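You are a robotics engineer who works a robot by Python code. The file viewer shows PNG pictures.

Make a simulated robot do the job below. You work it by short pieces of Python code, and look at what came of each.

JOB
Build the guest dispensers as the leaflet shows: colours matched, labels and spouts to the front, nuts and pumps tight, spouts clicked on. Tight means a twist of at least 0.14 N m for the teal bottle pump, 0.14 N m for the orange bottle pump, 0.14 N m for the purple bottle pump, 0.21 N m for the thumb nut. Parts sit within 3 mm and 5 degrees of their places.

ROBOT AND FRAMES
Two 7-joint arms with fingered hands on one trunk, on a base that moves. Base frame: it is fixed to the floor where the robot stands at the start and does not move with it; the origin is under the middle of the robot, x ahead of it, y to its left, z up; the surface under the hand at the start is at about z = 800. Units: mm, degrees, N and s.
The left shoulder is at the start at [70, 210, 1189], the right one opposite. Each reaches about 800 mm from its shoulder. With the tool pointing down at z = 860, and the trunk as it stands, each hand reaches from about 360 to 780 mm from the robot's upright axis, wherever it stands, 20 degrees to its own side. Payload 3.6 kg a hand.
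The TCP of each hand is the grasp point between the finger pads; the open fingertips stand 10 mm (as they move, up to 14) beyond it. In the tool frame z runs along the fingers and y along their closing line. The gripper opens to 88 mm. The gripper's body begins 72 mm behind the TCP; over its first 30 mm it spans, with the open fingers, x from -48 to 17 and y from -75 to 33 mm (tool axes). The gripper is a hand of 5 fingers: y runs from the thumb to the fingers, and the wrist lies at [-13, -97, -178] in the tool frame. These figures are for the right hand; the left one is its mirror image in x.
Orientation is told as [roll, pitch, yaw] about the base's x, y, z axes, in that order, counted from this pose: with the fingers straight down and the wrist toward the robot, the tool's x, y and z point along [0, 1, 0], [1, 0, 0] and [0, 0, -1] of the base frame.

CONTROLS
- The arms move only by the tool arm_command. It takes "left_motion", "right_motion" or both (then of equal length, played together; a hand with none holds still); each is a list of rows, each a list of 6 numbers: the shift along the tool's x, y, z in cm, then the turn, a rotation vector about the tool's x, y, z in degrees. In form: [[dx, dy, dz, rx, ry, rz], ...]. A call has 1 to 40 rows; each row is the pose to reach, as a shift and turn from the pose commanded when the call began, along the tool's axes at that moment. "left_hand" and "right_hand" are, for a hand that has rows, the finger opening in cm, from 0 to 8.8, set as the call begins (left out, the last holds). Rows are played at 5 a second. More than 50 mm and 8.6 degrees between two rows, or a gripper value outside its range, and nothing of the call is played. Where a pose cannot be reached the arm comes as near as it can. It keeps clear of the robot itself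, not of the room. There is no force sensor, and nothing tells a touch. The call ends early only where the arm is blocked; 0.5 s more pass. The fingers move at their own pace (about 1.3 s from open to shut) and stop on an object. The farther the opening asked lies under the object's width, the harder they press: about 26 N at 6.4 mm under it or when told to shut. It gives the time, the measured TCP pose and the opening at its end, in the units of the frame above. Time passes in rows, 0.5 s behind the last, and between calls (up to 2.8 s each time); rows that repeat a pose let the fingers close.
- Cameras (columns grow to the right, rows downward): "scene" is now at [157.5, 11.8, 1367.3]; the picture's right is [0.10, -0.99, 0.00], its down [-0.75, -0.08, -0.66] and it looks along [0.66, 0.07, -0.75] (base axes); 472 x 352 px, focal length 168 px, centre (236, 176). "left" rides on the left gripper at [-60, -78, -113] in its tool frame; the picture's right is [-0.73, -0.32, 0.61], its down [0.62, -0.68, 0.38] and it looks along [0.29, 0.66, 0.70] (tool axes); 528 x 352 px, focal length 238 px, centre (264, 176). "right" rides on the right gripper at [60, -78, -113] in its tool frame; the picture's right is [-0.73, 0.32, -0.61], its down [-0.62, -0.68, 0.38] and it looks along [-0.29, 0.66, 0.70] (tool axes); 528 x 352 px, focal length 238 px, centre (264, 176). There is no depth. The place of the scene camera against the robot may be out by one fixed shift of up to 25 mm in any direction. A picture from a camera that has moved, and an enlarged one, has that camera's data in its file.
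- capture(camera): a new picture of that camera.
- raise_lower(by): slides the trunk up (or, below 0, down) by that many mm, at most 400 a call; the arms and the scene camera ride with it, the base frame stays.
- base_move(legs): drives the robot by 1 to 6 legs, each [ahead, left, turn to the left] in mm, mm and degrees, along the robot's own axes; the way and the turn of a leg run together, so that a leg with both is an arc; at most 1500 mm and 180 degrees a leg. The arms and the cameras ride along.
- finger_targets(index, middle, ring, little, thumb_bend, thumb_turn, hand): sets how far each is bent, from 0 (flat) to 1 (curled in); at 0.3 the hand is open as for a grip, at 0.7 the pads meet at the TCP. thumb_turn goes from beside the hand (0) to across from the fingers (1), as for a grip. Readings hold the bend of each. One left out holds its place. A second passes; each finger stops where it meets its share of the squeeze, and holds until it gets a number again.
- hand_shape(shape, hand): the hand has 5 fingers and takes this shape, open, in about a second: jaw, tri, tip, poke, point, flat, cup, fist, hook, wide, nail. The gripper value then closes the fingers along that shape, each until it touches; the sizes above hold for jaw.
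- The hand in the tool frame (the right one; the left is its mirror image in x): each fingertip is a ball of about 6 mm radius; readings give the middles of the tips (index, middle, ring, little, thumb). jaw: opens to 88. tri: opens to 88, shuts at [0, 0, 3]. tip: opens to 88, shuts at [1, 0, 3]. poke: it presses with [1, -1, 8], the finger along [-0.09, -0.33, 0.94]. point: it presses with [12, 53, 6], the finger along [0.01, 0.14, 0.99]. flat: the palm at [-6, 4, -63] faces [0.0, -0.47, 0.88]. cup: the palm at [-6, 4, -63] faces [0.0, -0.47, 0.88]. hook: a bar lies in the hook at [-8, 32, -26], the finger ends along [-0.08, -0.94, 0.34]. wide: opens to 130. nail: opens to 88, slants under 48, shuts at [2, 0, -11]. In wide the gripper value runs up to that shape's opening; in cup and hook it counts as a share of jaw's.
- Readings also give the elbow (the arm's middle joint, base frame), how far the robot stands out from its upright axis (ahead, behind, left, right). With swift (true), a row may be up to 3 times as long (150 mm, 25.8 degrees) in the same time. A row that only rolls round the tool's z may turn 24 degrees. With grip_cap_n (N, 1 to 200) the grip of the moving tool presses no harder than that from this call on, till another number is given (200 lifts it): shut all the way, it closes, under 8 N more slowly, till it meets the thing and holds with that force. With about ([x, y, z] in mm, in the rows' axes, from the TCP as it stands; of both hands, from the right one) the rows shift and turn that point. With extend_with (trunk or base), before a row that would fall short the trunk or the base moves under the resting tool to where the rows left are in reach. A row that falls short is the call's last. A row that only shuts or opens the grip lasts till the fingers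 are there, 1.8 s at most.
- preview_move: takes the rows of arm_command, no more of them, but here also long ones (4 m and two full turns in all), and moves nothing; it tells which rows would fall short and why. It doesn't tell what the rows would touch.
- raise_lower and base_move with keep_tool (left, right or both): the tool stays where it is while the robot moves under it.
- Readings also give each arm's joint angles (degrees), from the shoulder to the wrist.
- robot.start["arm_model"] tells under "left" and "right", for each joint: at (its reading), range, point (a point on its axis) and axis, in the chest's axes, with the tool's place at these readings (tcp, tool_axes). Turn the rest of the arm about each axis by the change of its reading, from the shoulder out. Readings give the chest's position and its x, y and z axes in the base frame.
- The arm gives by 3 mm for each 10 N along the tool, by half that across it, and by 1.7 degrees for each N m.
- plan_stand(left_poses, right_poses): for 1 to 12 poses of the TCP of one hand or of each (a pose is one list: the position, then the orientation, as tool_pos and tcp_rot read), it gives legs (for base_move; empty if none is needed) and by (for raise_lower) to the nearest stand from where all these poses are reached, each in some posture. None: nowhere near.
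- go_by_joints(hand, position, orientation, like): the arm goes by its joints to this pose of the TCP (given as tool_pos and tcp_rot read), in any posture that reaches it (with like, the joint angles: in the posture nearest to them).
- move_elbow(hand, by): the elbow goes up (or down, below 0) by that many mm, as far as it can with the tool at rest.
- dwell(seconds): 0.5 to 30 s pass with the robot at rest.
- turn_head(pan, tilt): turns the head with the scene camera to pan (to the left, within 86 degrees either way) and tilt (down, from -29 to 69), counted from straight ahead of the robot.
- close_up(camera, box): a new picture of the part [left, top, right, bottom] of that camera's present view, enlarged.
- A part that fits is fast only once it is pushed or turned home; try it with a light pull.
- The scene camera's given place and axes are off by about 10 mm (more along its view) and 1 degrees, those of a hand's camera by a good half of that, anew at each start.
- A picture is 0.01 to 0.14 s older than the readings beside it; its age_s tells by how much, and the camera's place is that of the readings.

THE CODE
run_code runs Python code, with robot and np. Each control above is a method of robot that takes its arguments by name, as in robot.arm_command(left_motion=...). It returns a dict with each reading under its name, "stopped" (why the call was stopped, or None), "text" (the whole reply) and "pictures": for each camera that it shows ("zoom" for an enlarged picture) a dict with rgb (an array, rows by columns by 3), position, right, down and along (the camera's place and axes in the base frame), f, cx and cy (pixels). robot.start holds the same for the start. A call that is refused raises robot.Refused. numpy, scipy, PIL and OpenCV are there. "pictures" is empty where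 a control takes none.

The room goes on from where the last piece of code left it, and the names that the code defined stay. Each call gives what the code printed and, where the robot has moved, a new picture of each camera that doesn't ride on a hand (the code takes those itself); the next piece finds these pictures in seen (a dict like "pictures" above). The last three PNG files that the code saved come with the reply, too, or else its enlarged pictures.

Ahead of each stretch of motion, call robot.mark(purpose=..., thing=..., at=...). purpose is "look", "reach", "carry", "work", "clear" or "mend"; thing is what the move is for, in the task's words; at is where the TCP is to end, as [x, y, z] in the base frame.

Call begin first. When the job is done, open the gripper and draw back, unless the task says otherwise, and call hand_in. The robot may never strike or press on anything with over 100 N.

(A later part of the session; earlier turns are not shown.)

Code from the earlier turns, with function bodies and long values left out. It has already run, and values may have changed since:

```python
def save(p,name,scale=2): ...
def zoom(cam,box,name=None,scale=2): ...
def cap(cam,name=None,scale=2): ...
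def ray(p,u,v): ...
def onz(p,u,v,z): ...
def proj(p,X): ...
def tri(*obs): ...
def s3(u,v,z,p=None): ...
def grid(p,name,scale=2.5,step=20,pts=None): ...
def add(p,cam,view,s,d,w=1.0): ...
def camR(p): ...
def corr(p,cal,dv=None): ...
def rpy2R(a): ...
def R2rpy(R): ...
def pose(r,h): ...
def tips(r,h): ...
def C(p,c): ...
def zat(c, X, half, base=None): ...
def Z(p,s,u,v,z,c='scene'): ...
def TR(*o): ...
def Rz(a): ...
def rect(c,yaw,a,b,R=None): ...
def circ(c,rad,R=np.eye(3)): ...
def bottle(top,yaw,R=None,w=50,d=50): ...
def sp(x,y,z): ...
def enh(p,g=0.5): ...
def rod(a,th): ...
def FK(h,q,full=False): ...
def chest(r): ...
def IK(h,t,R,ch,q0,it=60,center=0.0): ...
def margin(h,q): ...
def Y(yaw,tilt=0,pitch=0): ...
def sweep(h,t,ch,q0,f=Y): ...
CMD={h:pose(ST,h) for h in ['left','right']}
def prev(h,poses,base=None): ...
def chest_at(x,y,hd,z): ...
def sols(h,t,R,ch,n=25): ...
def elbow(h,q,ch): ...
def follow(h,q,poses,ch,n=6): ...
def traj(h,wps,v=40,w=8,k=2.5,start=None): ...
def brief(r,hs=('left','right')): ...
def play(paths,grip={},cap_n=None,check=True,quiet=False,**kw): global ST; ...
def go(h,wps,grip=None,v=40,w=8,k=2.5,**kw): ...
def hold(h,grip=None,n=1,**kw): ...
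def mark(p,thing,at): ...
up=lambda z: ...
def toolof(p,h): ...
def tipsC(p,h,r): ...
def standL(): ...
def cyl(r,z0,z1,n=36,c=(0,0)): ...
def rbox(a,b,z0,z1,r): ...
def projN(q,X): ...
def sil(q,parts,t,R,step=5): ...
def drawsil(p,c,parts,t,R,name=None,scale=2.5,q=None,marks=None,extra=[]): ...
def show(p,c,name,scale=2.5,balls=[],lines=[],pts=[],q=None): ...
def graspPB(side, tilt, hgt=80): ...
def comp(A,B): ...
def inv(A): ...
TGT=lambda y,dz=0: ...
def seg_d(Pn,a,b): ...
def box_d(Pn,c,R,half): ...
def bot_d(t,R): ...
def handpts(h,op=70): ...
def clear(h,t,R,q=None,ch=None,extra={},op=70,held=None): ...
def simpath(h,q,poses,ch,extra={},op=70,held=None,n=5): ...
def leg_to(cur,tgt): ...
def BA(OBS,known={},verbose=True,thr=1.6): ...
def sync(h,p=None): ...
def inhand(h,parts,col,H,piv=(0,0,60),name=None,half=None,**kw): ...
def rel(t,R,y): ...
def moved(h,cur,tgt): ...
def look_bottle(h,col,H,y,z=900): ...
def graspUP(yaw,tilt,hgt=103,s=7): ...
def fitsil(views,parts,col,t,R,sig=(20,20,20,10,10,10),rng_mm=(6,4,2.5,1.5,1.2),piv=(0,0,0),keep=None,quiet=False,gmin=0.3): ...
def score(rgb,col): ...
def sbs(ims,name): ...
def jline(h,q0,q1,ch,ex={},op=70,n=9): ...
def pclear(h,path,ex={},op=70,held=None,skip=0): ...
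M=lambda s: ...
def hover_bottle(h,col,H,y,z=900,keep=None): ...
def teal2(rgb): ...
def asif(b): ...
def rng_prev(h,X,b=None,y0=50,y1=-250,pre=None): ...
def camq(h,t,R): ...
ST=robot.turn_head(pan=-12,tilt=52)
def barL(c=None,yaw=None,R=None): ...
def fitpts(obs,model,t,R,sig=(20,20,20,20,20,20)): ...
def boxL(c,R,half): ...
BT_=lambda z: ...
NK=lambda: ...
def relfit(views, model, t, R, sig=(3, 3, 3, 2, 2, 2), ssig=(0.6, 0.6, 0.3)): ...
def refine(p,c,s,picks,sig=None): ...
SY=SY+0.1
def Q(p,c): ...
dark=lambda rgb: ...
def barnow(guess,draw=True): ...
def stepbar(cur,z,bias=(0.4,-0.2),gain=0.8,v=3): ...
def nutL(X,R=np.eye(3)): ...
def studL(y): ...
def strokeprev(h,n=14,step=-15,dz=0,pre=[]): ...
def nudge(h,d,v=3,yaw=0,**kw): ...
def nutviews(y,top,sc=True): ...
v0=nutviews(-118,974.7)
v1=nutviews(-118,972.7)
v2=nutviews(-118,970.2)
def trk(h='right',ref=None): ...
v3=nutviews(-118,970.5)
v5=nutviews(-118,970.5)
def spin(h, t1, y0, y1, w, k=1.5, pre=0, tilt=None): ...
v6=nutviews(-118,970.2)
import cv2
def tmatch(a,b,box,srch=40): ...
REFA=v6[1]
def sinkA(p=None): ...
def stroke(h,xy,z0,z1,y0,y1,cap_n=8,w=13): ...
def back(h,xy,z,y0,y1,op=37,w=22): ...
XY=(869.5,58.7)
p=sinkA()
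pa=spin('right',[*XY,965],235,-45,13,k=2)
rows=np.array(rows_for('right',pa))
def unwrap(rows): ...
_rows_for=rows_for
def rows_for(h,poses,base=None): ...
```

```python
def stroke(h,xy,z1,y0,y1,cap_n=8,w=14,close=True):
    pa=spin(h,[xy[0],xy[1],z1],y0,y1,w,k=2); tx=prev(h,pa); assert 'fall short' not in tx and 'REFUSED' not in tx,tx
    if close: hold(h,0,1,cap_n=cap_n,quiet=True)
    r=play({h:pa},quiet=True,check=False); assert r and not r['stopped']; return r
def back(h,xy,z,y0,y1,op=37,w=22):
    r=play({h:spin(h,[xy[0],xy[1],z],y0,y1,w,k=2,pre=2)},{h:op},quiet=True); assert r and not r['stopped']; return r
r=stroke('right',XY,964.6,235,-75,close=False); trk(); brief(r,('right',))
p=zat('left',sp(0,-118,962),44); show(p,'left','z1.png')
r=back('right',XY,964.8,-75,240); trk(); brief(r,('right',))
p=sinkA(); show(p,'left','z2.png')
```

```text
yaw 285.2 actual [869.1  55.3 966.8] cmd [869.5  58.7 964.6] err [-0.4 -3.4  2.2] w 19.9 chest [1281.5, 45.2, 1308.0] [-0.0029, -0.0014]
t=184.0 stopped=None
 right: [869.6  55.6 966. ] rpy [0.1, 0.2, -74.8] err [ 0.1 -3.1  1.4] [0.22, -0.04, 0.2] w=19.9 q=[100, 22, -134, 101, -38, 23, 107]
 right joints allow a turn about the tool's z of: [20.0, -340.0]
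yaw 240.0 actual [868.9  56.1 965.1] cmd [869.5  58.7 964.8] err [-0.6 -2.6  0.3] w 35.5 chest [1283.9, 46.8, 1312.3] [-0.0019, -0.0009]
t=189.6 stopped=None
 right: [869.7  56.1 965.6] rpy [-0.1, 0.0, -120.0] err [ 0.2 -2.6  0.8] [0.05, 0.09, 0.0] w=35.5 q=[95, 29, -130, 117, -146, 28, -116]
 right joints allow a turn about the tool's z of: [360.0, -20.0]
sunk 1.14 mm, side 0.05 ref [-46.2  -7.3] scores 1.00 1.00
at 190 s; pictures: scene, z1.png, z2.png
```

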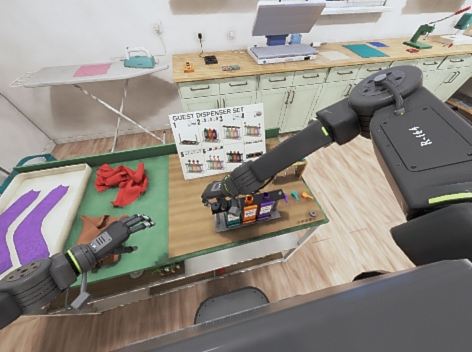

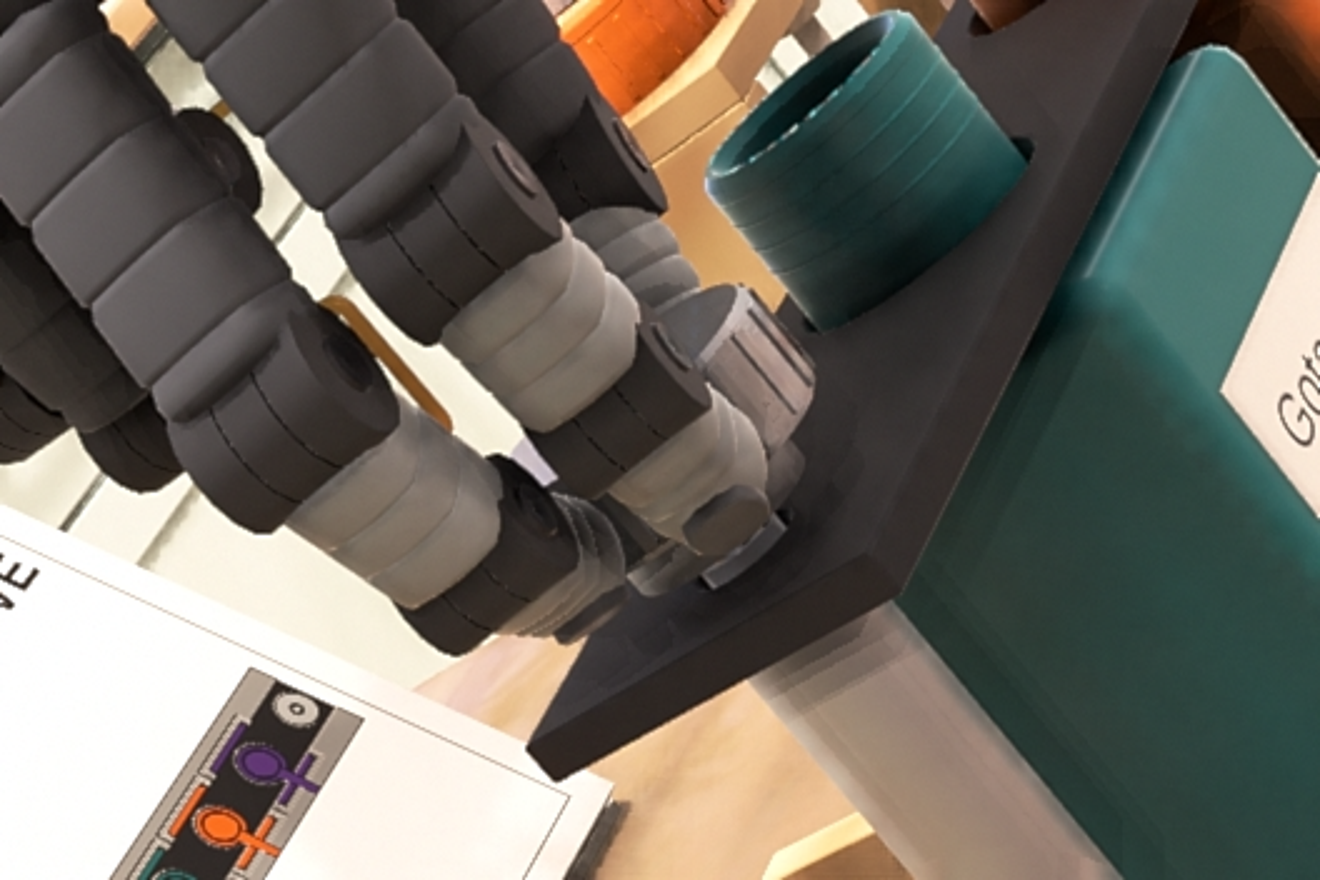

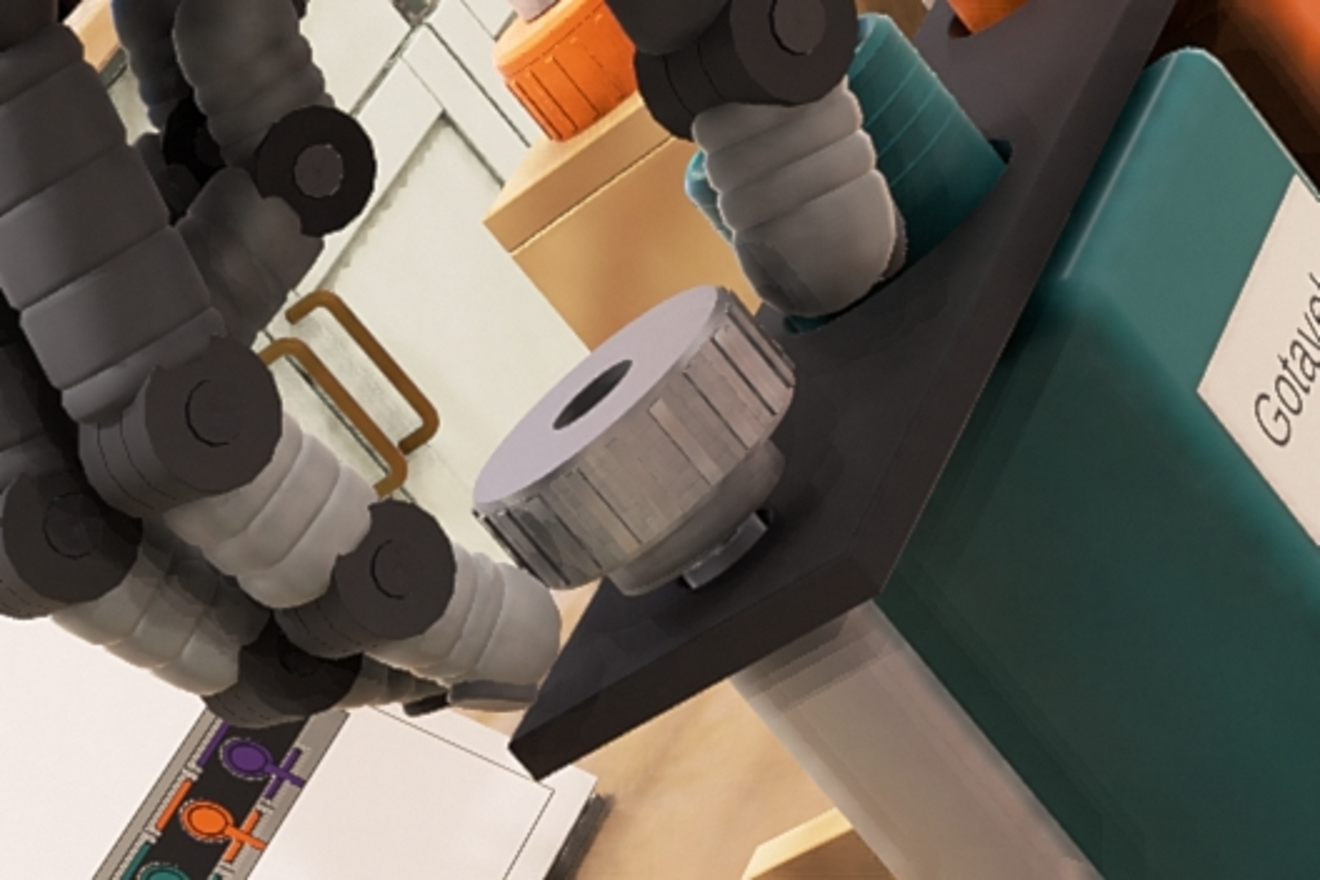

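```python
print(ST['left_tool_pos'],ST['left_tcp_rot'],ST['left_joint angles'],ST['robot x, y, heading'],ST['chest axes'])
for v in (v6[1],p): print({k:np.round(v[k],4).tolist() for k in ('position','along','right','cx','cy','f')})
v7=nutviews(-118,969.0)
```

```text
[935.1, -160.1, 990.2] [0.1, -29.7, 130.0] [-34.6, 77.7, -9.4, 128.7, 163.8, -5.4, -115.3] [1283.1, 45.2, -179.6] [[-1.0, -0.0092, -0.0019], [0.0092, -1.0, -0.0009], [-0.0019, -0.0009, 1.0]]
{'position': [1061.1, -215.7, 1046.2], 'along': [-0.8108, 0.5147, -0.2786], 'right': [0.5424, 0.4819, -0.6881], 'cx': -114.0, 'cy': 590.0, 'f': 1428.7}
{'position': [1058.6, -216.0, 1048.3], 'along': [-0.8113, 0.5147, -0.2773], 'right': [0.5416, 0.4829, -0.6881], 'cx': -129.8, 'cy': 584.7, 'f': 1420.6}
at 190 s; pictures: z1.png, z2.png, z3.png
```

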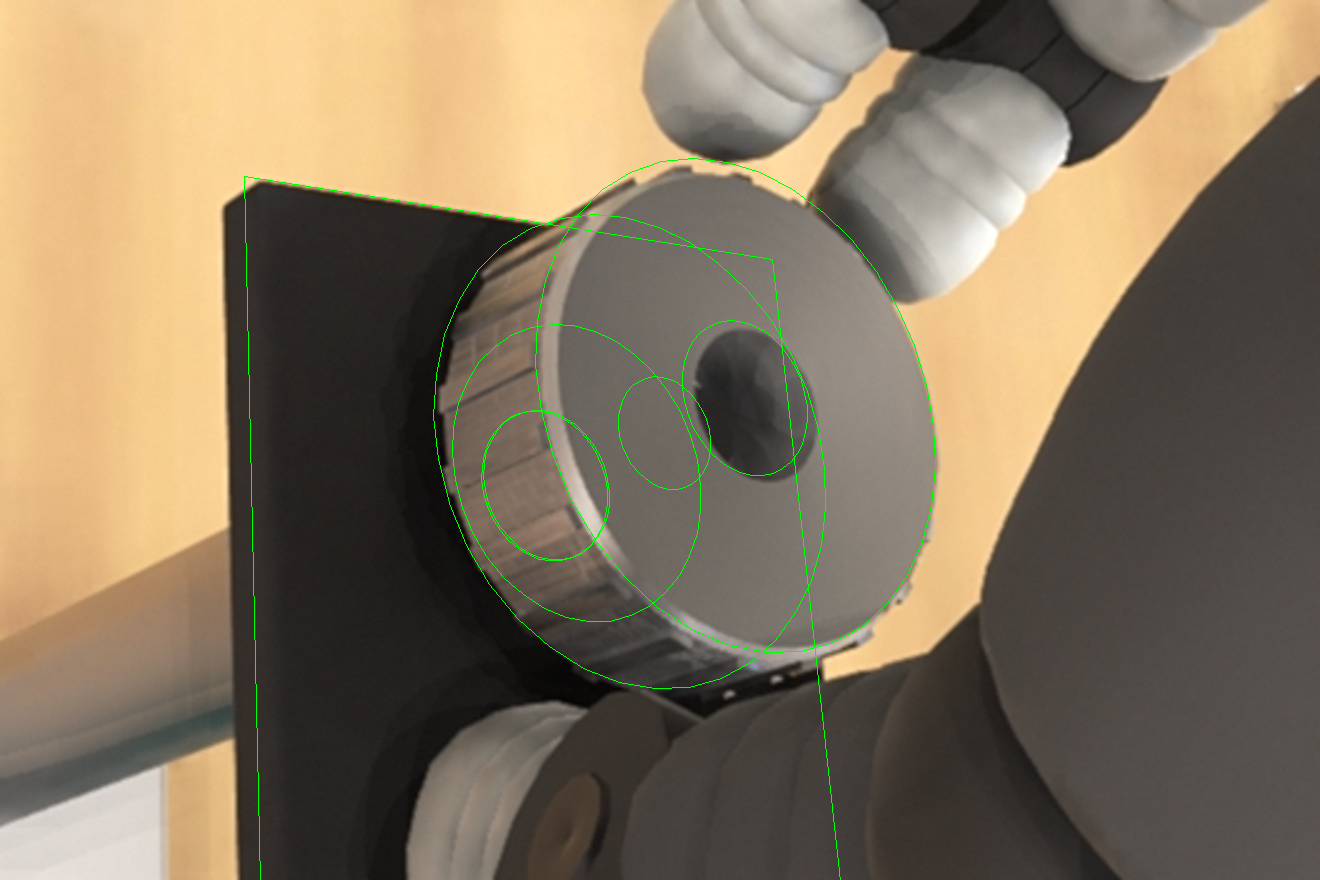

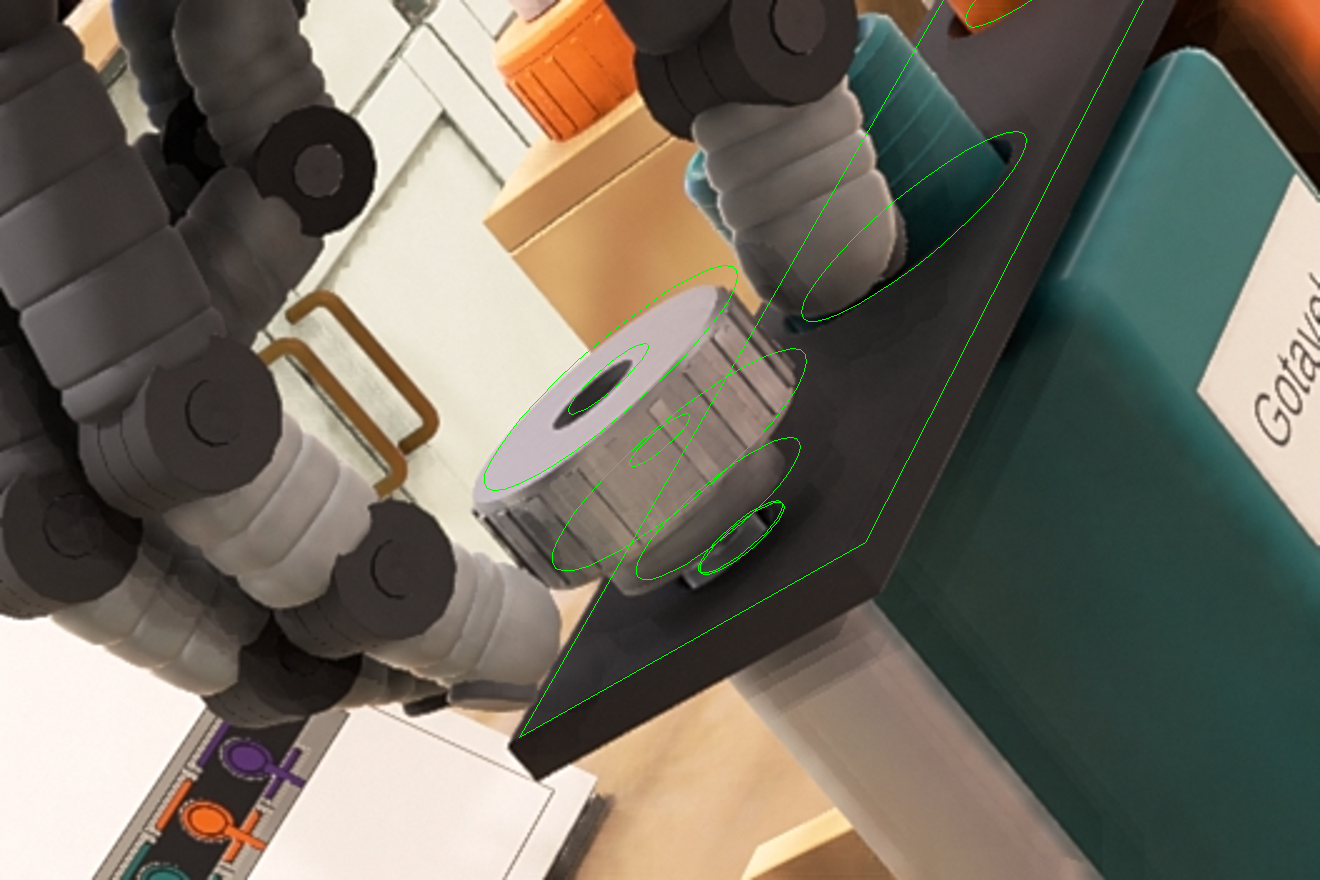

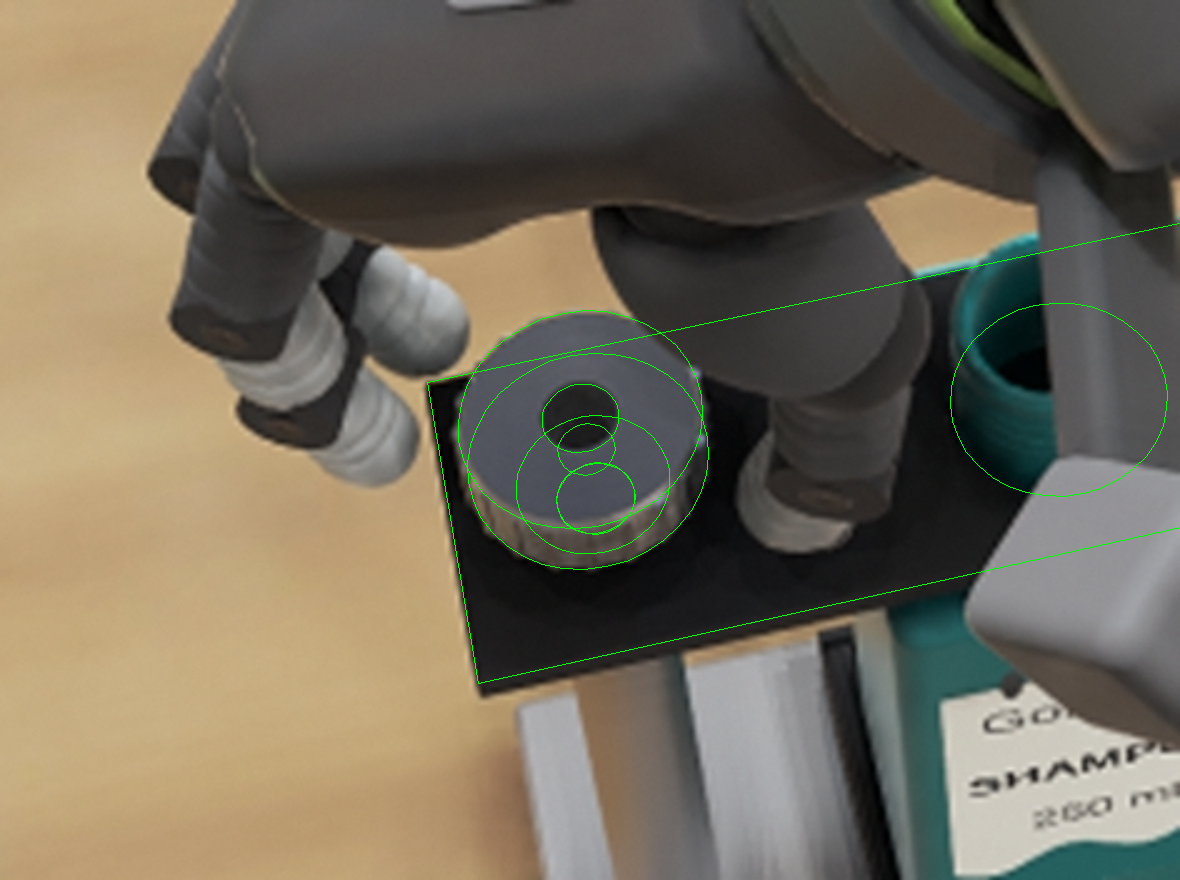

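```python
LBOX=None
def sinkA(p=None):
    p=p or zoom('left',LBOX)
    d,s=tmatch(REFA,p,(580,345,680,440)); d0,s0=tmatch(REFA,p,(780,520,1100,760)); e=d-d0; dl,sl=tmatch(REFA,p,(240,690,400,860))
    k=e@[.63,.78]/11.4; print('sunk %.2f mm, side %.2f'%(k,e@[.78,-.63]/11.4),'ref',d0.round(1),'vs leaflet',(d0-dl).round(1),'scores %.2f %.2f'%(s,s0)); return k,p
q=v6[1]; l=int(round(264-q['cx']/6)); t_=int(round(176-q['cy']/6)); LBOX=[l,t_,l+88,t_+59]; print(LBOX)
k,p=sinkA(); z=964.8
for i in range(3):
    z-=1.05
    stroke('right',XY,z,240,-60); back('right',XY,z,-60,240); trk()
    k2,p=sinkA()
    if k2-k<0.8: break
    k=k2
show(p,'left','z2.png')
```

```text
[283, 78, 371, 137]
sunk 1.18 mm, side 0.04 ref [-1.6 -7.9] vs leaflet [-3.8  1.2] scores 1.00 1.00
yaw 239.7 actual [868.8  57.3 964.9] cmd [869.5  58.7 963.8] err [-0.7 -1.4  1.1] w 35.9 chest [1282.3, 46.5, 1308.5] [-0.002, -0.0008]
sunk 2.08 mm, side 0.16 ref [ 2.9 -7.7] vs leaflet [ 0.1 -0.2] scores 0.99 1.00
yaw 239.9 actual [869.3  58.6 963.8] cmd [869.5  58.7 962.7] err [-0.2 -0.1  1.1] w 37.0 chest [1283.2, 46.8, 1314.4] [-0.0019, -0.0008]
sunk 3.30 mm, side 0.11 ref [  1.  -12.8] vs leaflet [-2.3 -3.5] scores 0.99 0.99
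yaw 239.7 actual [868.   58.4 962.5] cmd [869.5  58.7 961.6] err [-1.5 -0.3  0.8] w 36.6 chest [1283.1, 46.1, 1318.1] [-0.002, -0.0008]
sunk 4.17 mm, side 0.15 ref [  1.9 -10.2] vs leaflet [-0.8 -2.1] scores 0.99 0.99
at 226 s; pictures: scene, z2.png
```

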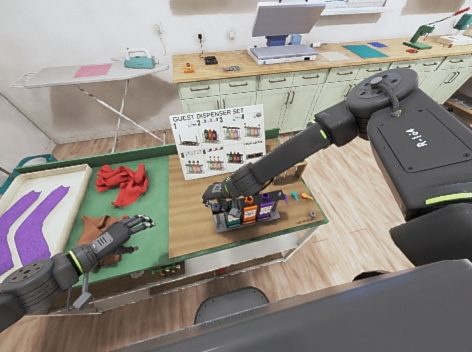

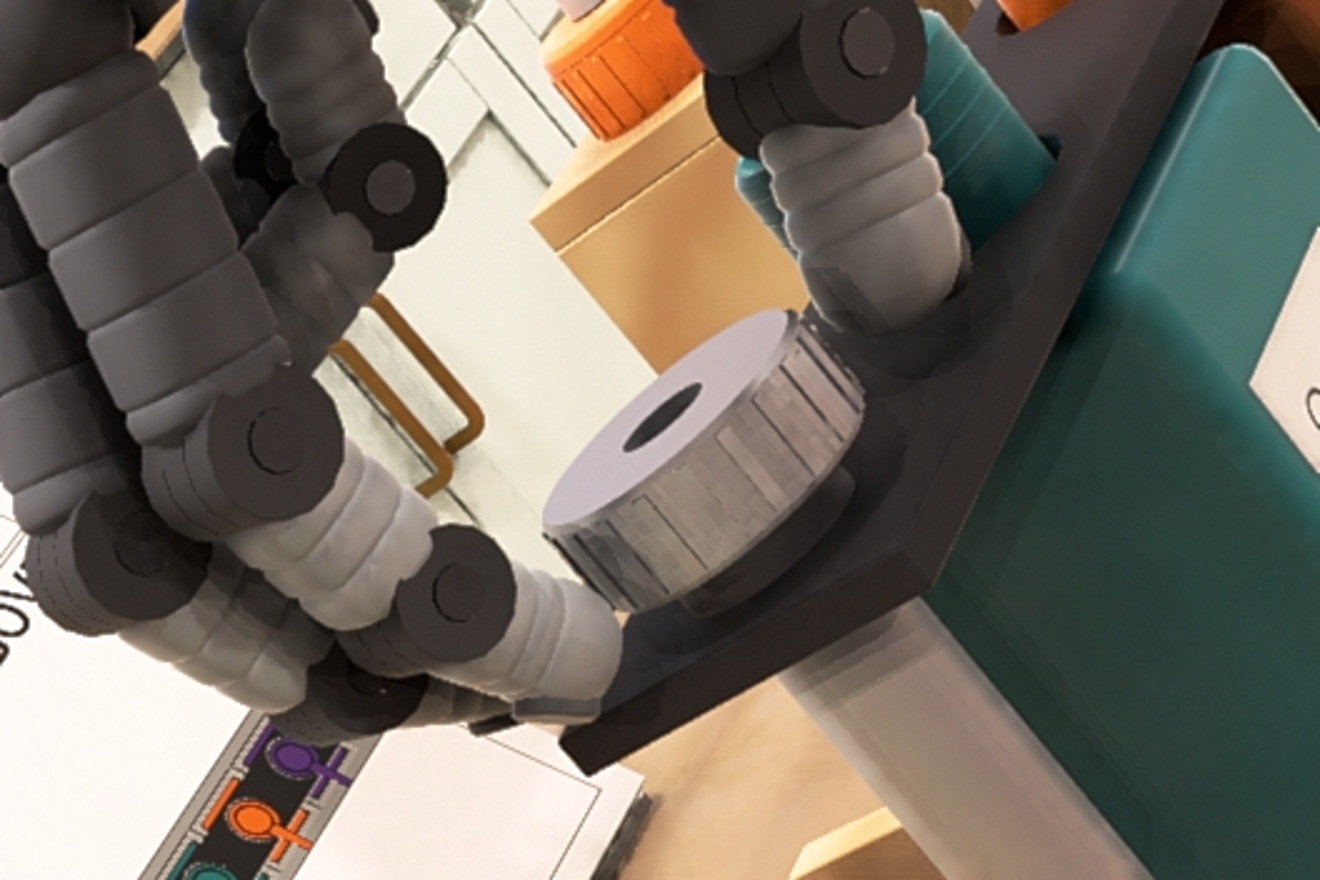

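```python
hold('right',0,1,cap_n=16,quiet=True)
b=cap('right'); u,v=proj(C(b,'right'),toolof(b,'right')[0]-up(2)); RBOX=[int(u-44),int(v-30),int(u+44),int(v+29)]
def rz(): return zoom('right',RBOX)
n0=rz(); 
r=stroke('right',XY,961.1,240,70,close=False,w=12); trk(); n1=rz()
sbs([show(n0,'right','t.png',1.5),show(n1,'right','t.png',1.5)],'z1.png')
p=zoom('left',LBOX); show(p,'left','z2.png')
```

```text
yaw 69.9 actual [872.8  58.4 963. ] cmd [869.5  58.7 961.1] err [ 3.3 -0.3  1.9] w 3.6 chest [1283.5, 44.0, 1312.4] [-0.001, -0.0013]
at 232 s; pictures: scene, z1.png, z2.png
```

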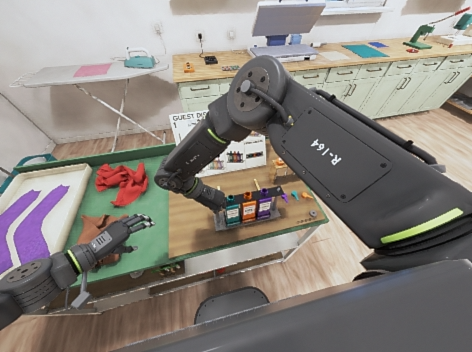

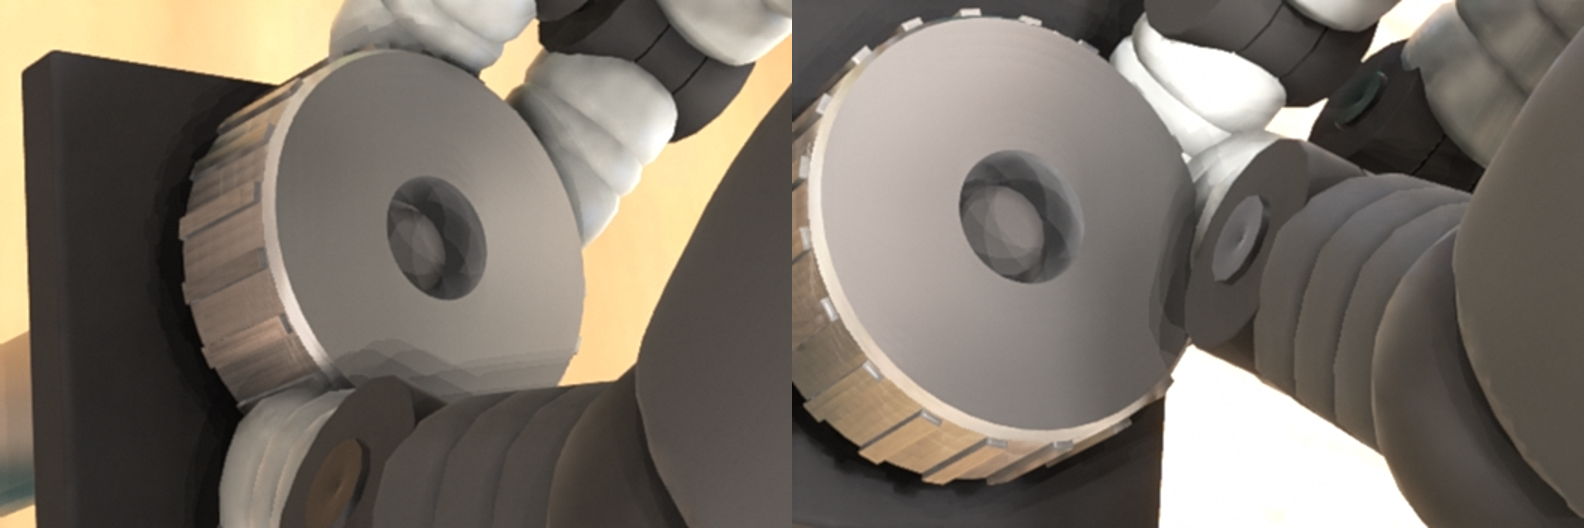

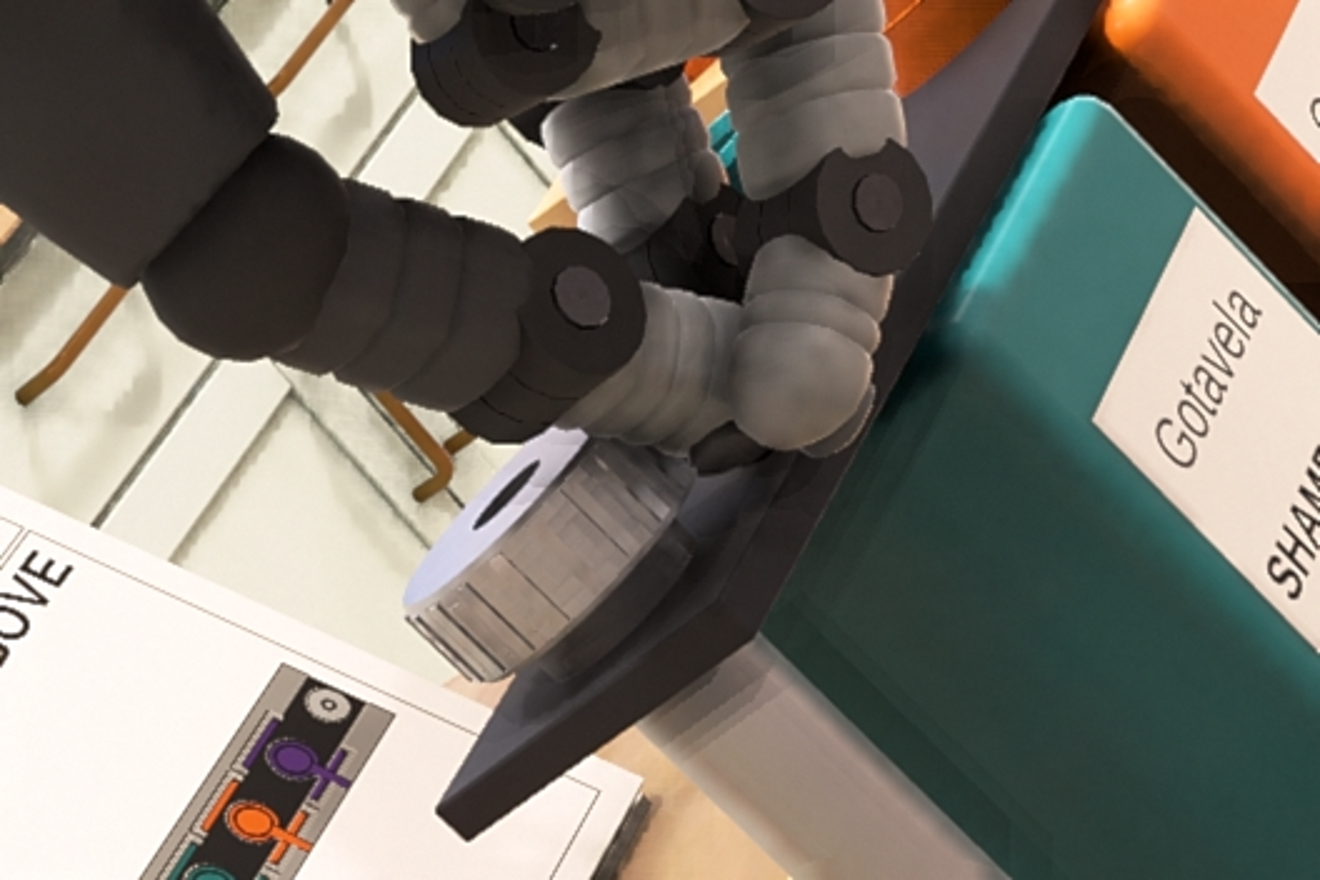

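```python
L=standL()+barL(sp(0,0,949.3),SY)+NK()
s_=zat('scene',sp(0,0,880),60); show(s_,'scene','z1.png',lines=L)
l_=zat('left',sp(0,-60,885),150); show(l_,'left','z2.png',lines=L)
r_=cap('right'); show(r_,'right','z3.png',lines=L)
print(tips(ST,'right'), ST['right_fingertips'])
```

```text
[[ 866.9   65.9  961.1]
 [ 881.8   57.9  961.7]
 [ 891.2   46.5 1016.4]
 [ 899.5   41.9 1021.5]
 [ 873.4   61.8  965.2]] [[7.9, 5.7, 1.9], [-8.8, 3.3, 1.2], [-21.1, -3.7, -53.7], [-30.4, -5.1, -58.9], [0.4, 4.1, -2.3]]
at 232 s; pictures: z1.png, z2.png, z3.png
```

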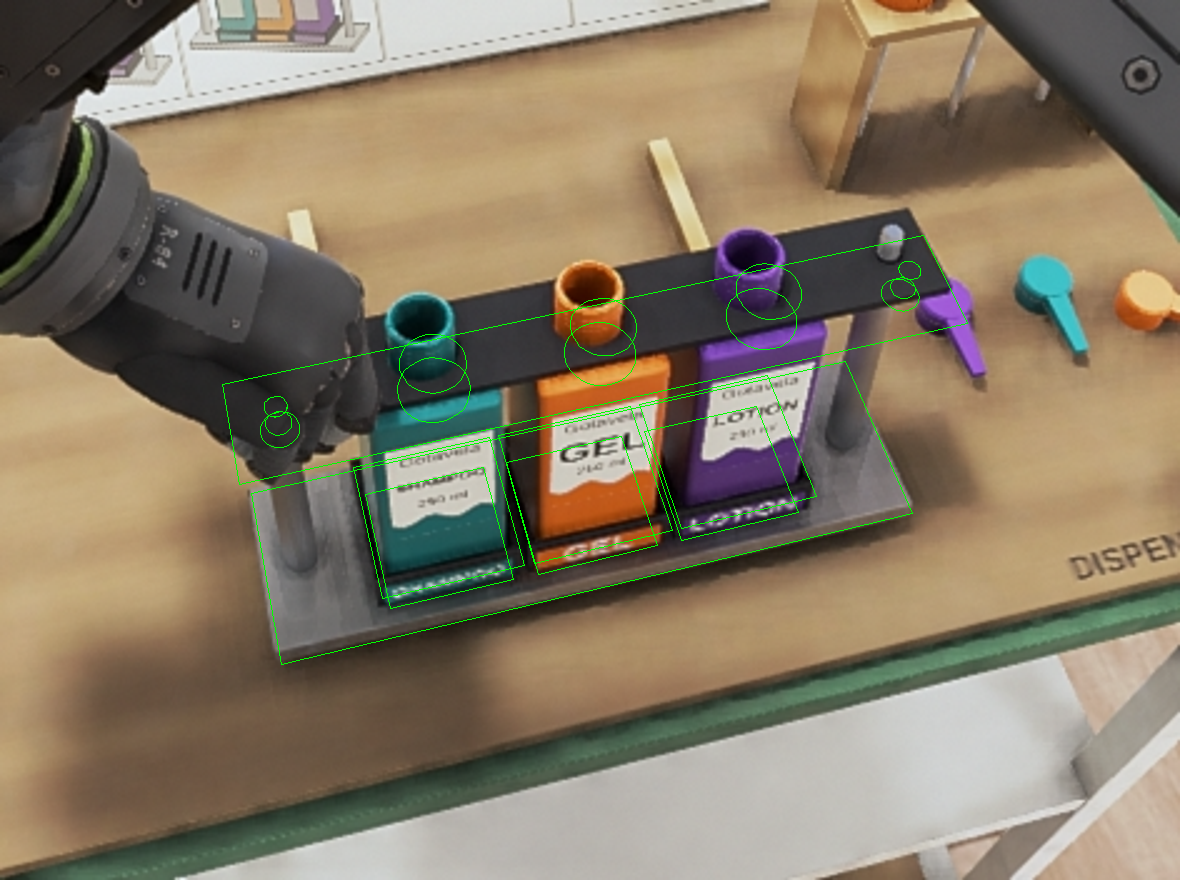

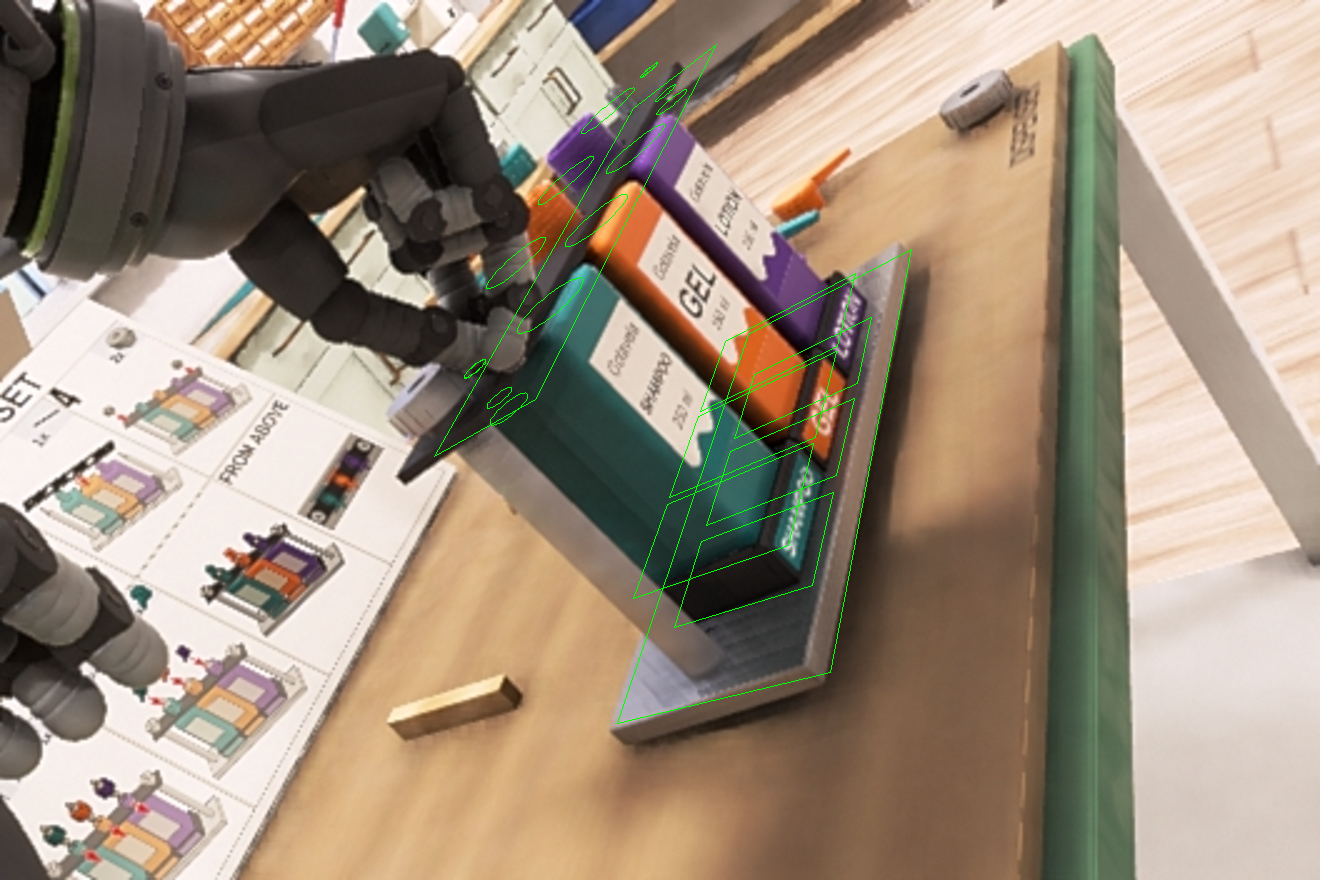

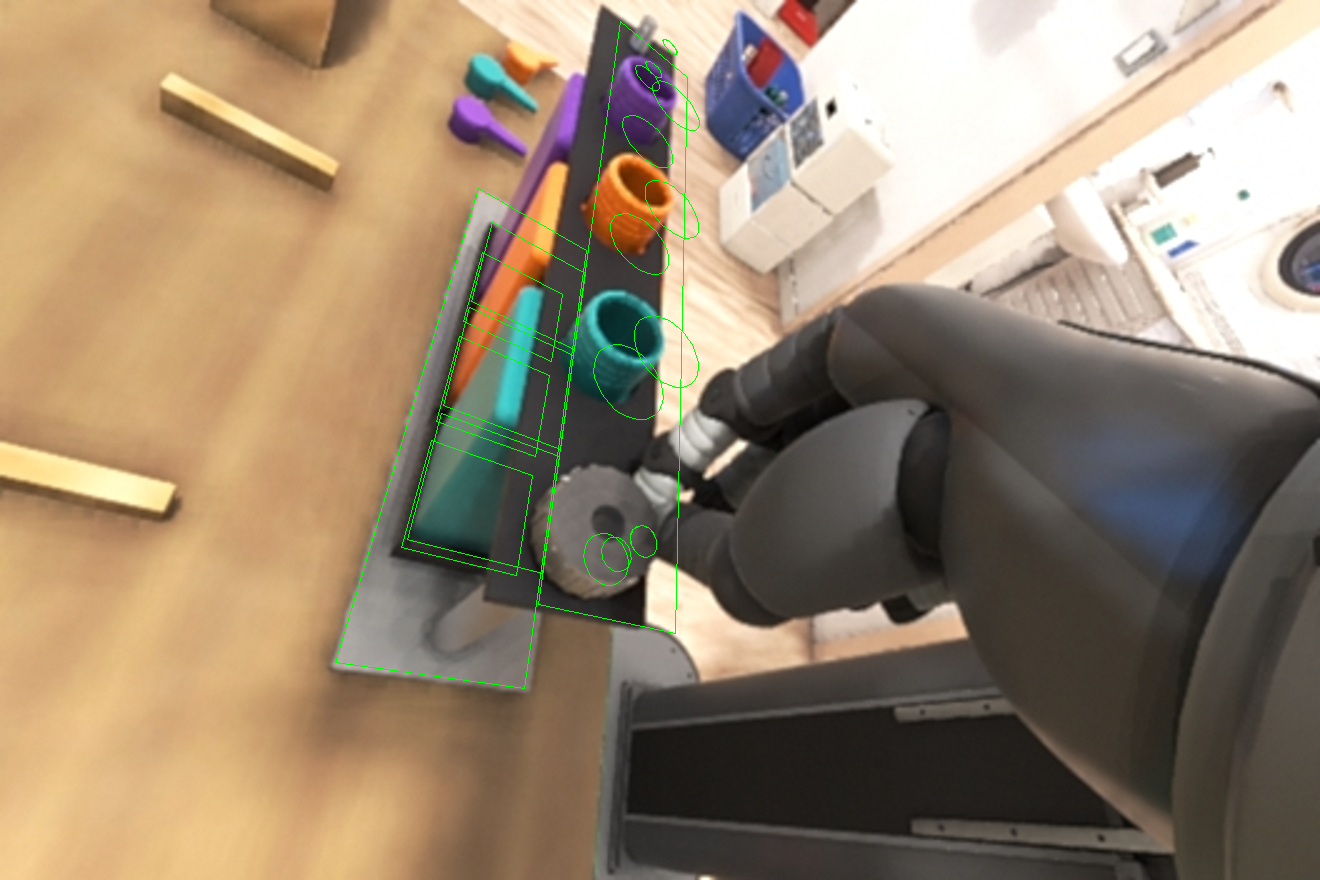

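```python
t,R=CMD['right']; mark('mend','stand',t+[24,0,0])
r=go('right',[(t+[24,0,0.5],R)],v=2.5,k=2); trk()
s_=zat('scene',sp(0,0,880),60); show(s_,'scene','z1.png',lines=L)
l_=zat('left',sp(0,-60,885),150); show(l_,'left','z2.png',lines=L)
k,p=sinkA(); show(p,'left','z3.png')
```

```text
t=234.6 stopped=None
 right: [893.7  57.8 962.3] rpy [0.3, -0.1, 69.9] err [ 0.2 -0.9  0.7] [0.2, 0.25, -0.1] w=0.0 q=[100, -12, -136, 85, -61, 80, 11]
 right joints allow a turn about the tool's z of: [310.0, -200.0]
yaw 69.9 actual [894.3  57.9 962.4] cmd [893.5  58.7 961.6] err [ 0.8 -0.8  0.8] w 0.0 chest [1282.3, 45.8, 1314.2] [-0.002, -0.0018]
sunk 4.11 mm, side 0.26 ref [-12.7   2.3] vs leaflet [-16.5  12.6] scores 0.97 0.99
at 235 s; pictures: scene, z1.png, z2.png, z3.png
```

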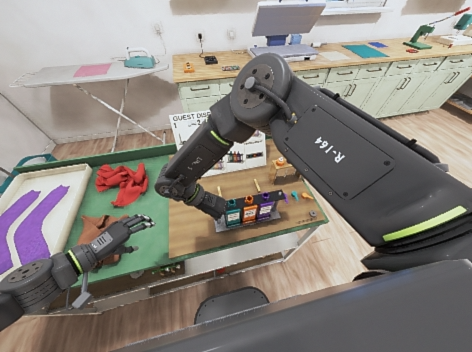

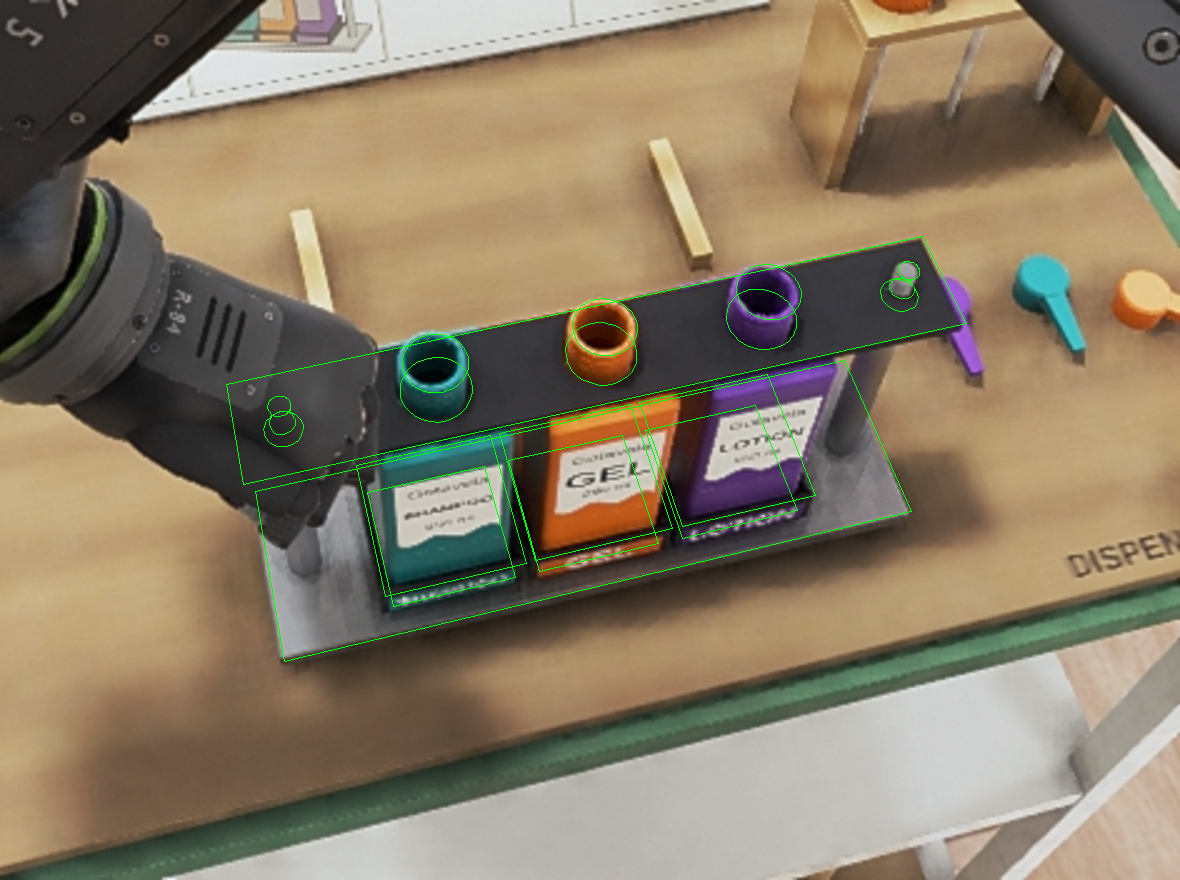

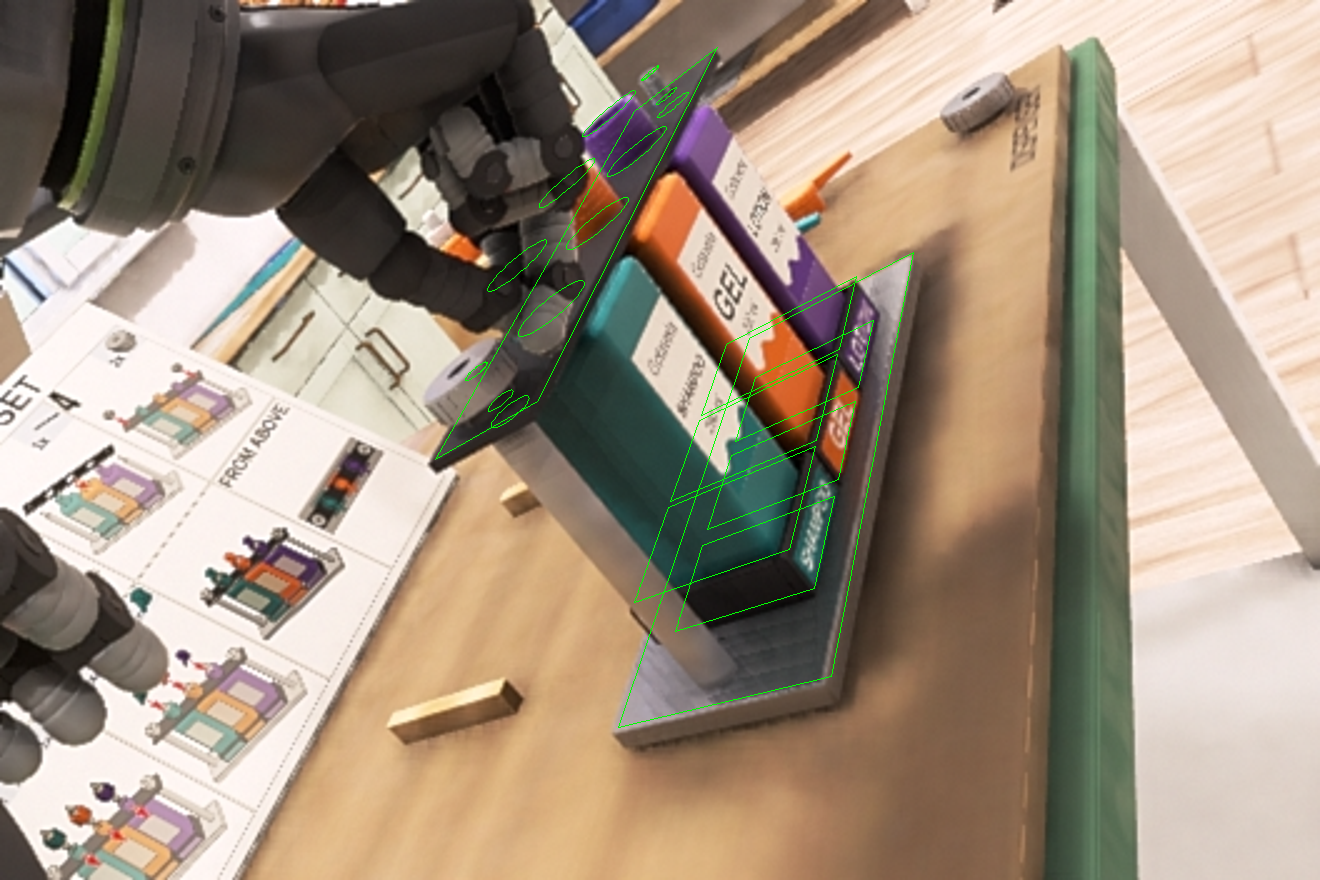

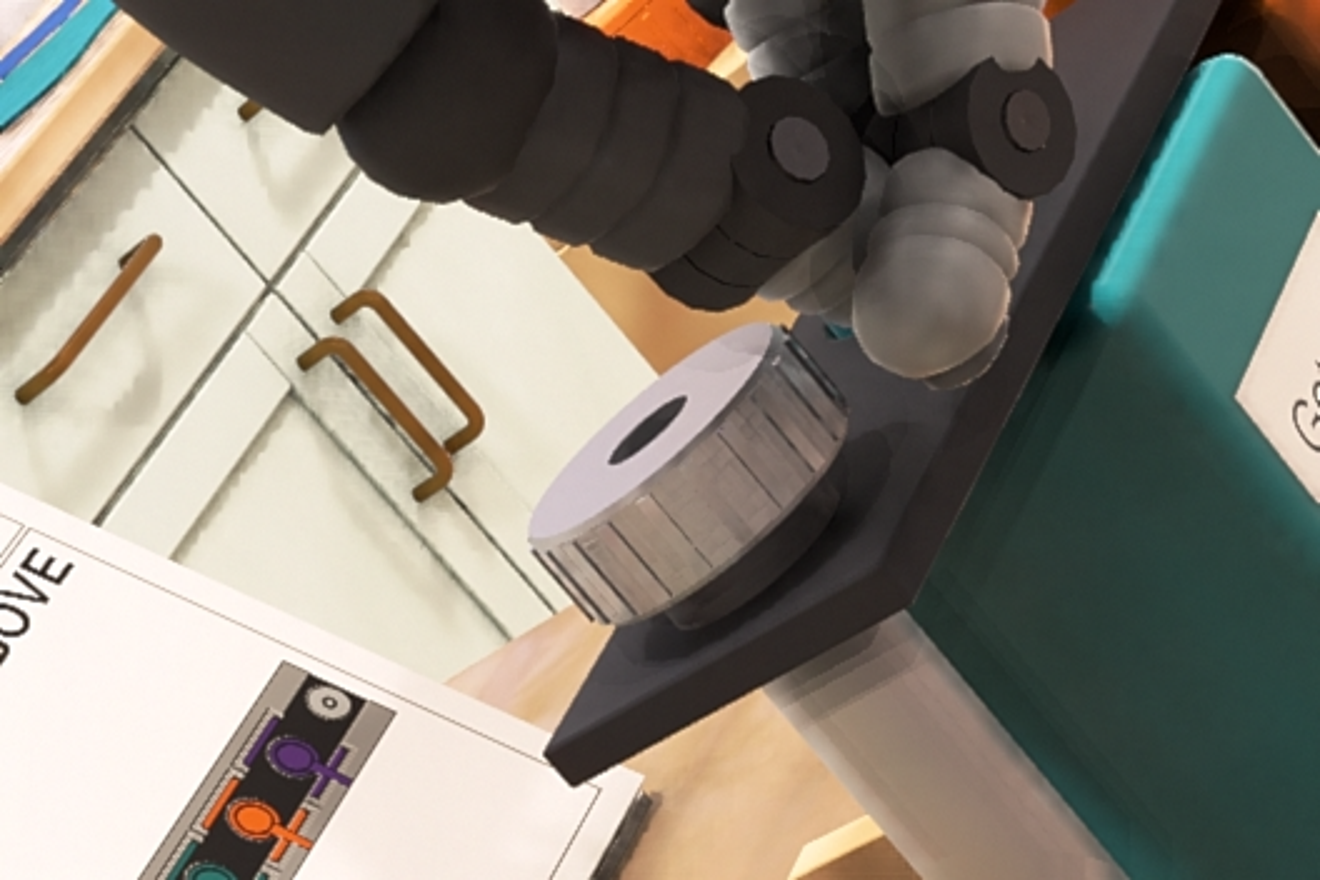

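```python
t,R=CMD['right']; XY=(868.0,57.6); mark('reach','thumb nut',[*XY,962])
pa=traj('right',[(t+up(20),R,8),(np.array([*XY,983]),Y(130),12,16),(np.array([*XY,980]),Y(190),12,16),(np.array([*XY,961.6]),Y(195),7)],k=2)
print(len(pa))
r=play({'right':pa[:3]},quiet=True); r=play({'right':pa[3:]},{'right':38}); trk()
v8=nutviews(-118,965.9)
```

```text
15
Traceback (most recent call last):
  File "code105", line 4, in <module>
    r=play({'right':pa[:3]},quiet=True); r=play({'right':pa[3:]},{'right':38}); trk()
                                           ~~~~^^^^^^^^^^^^^^^^^^^^^^^^^^^^^^^
  File "code24", line 32, in play
    r=robot.arm_command(**a,**kw); ST=r
Refused: row 2 steps farther than a row can; nothing moved
at 236 s; pictures: scene
```

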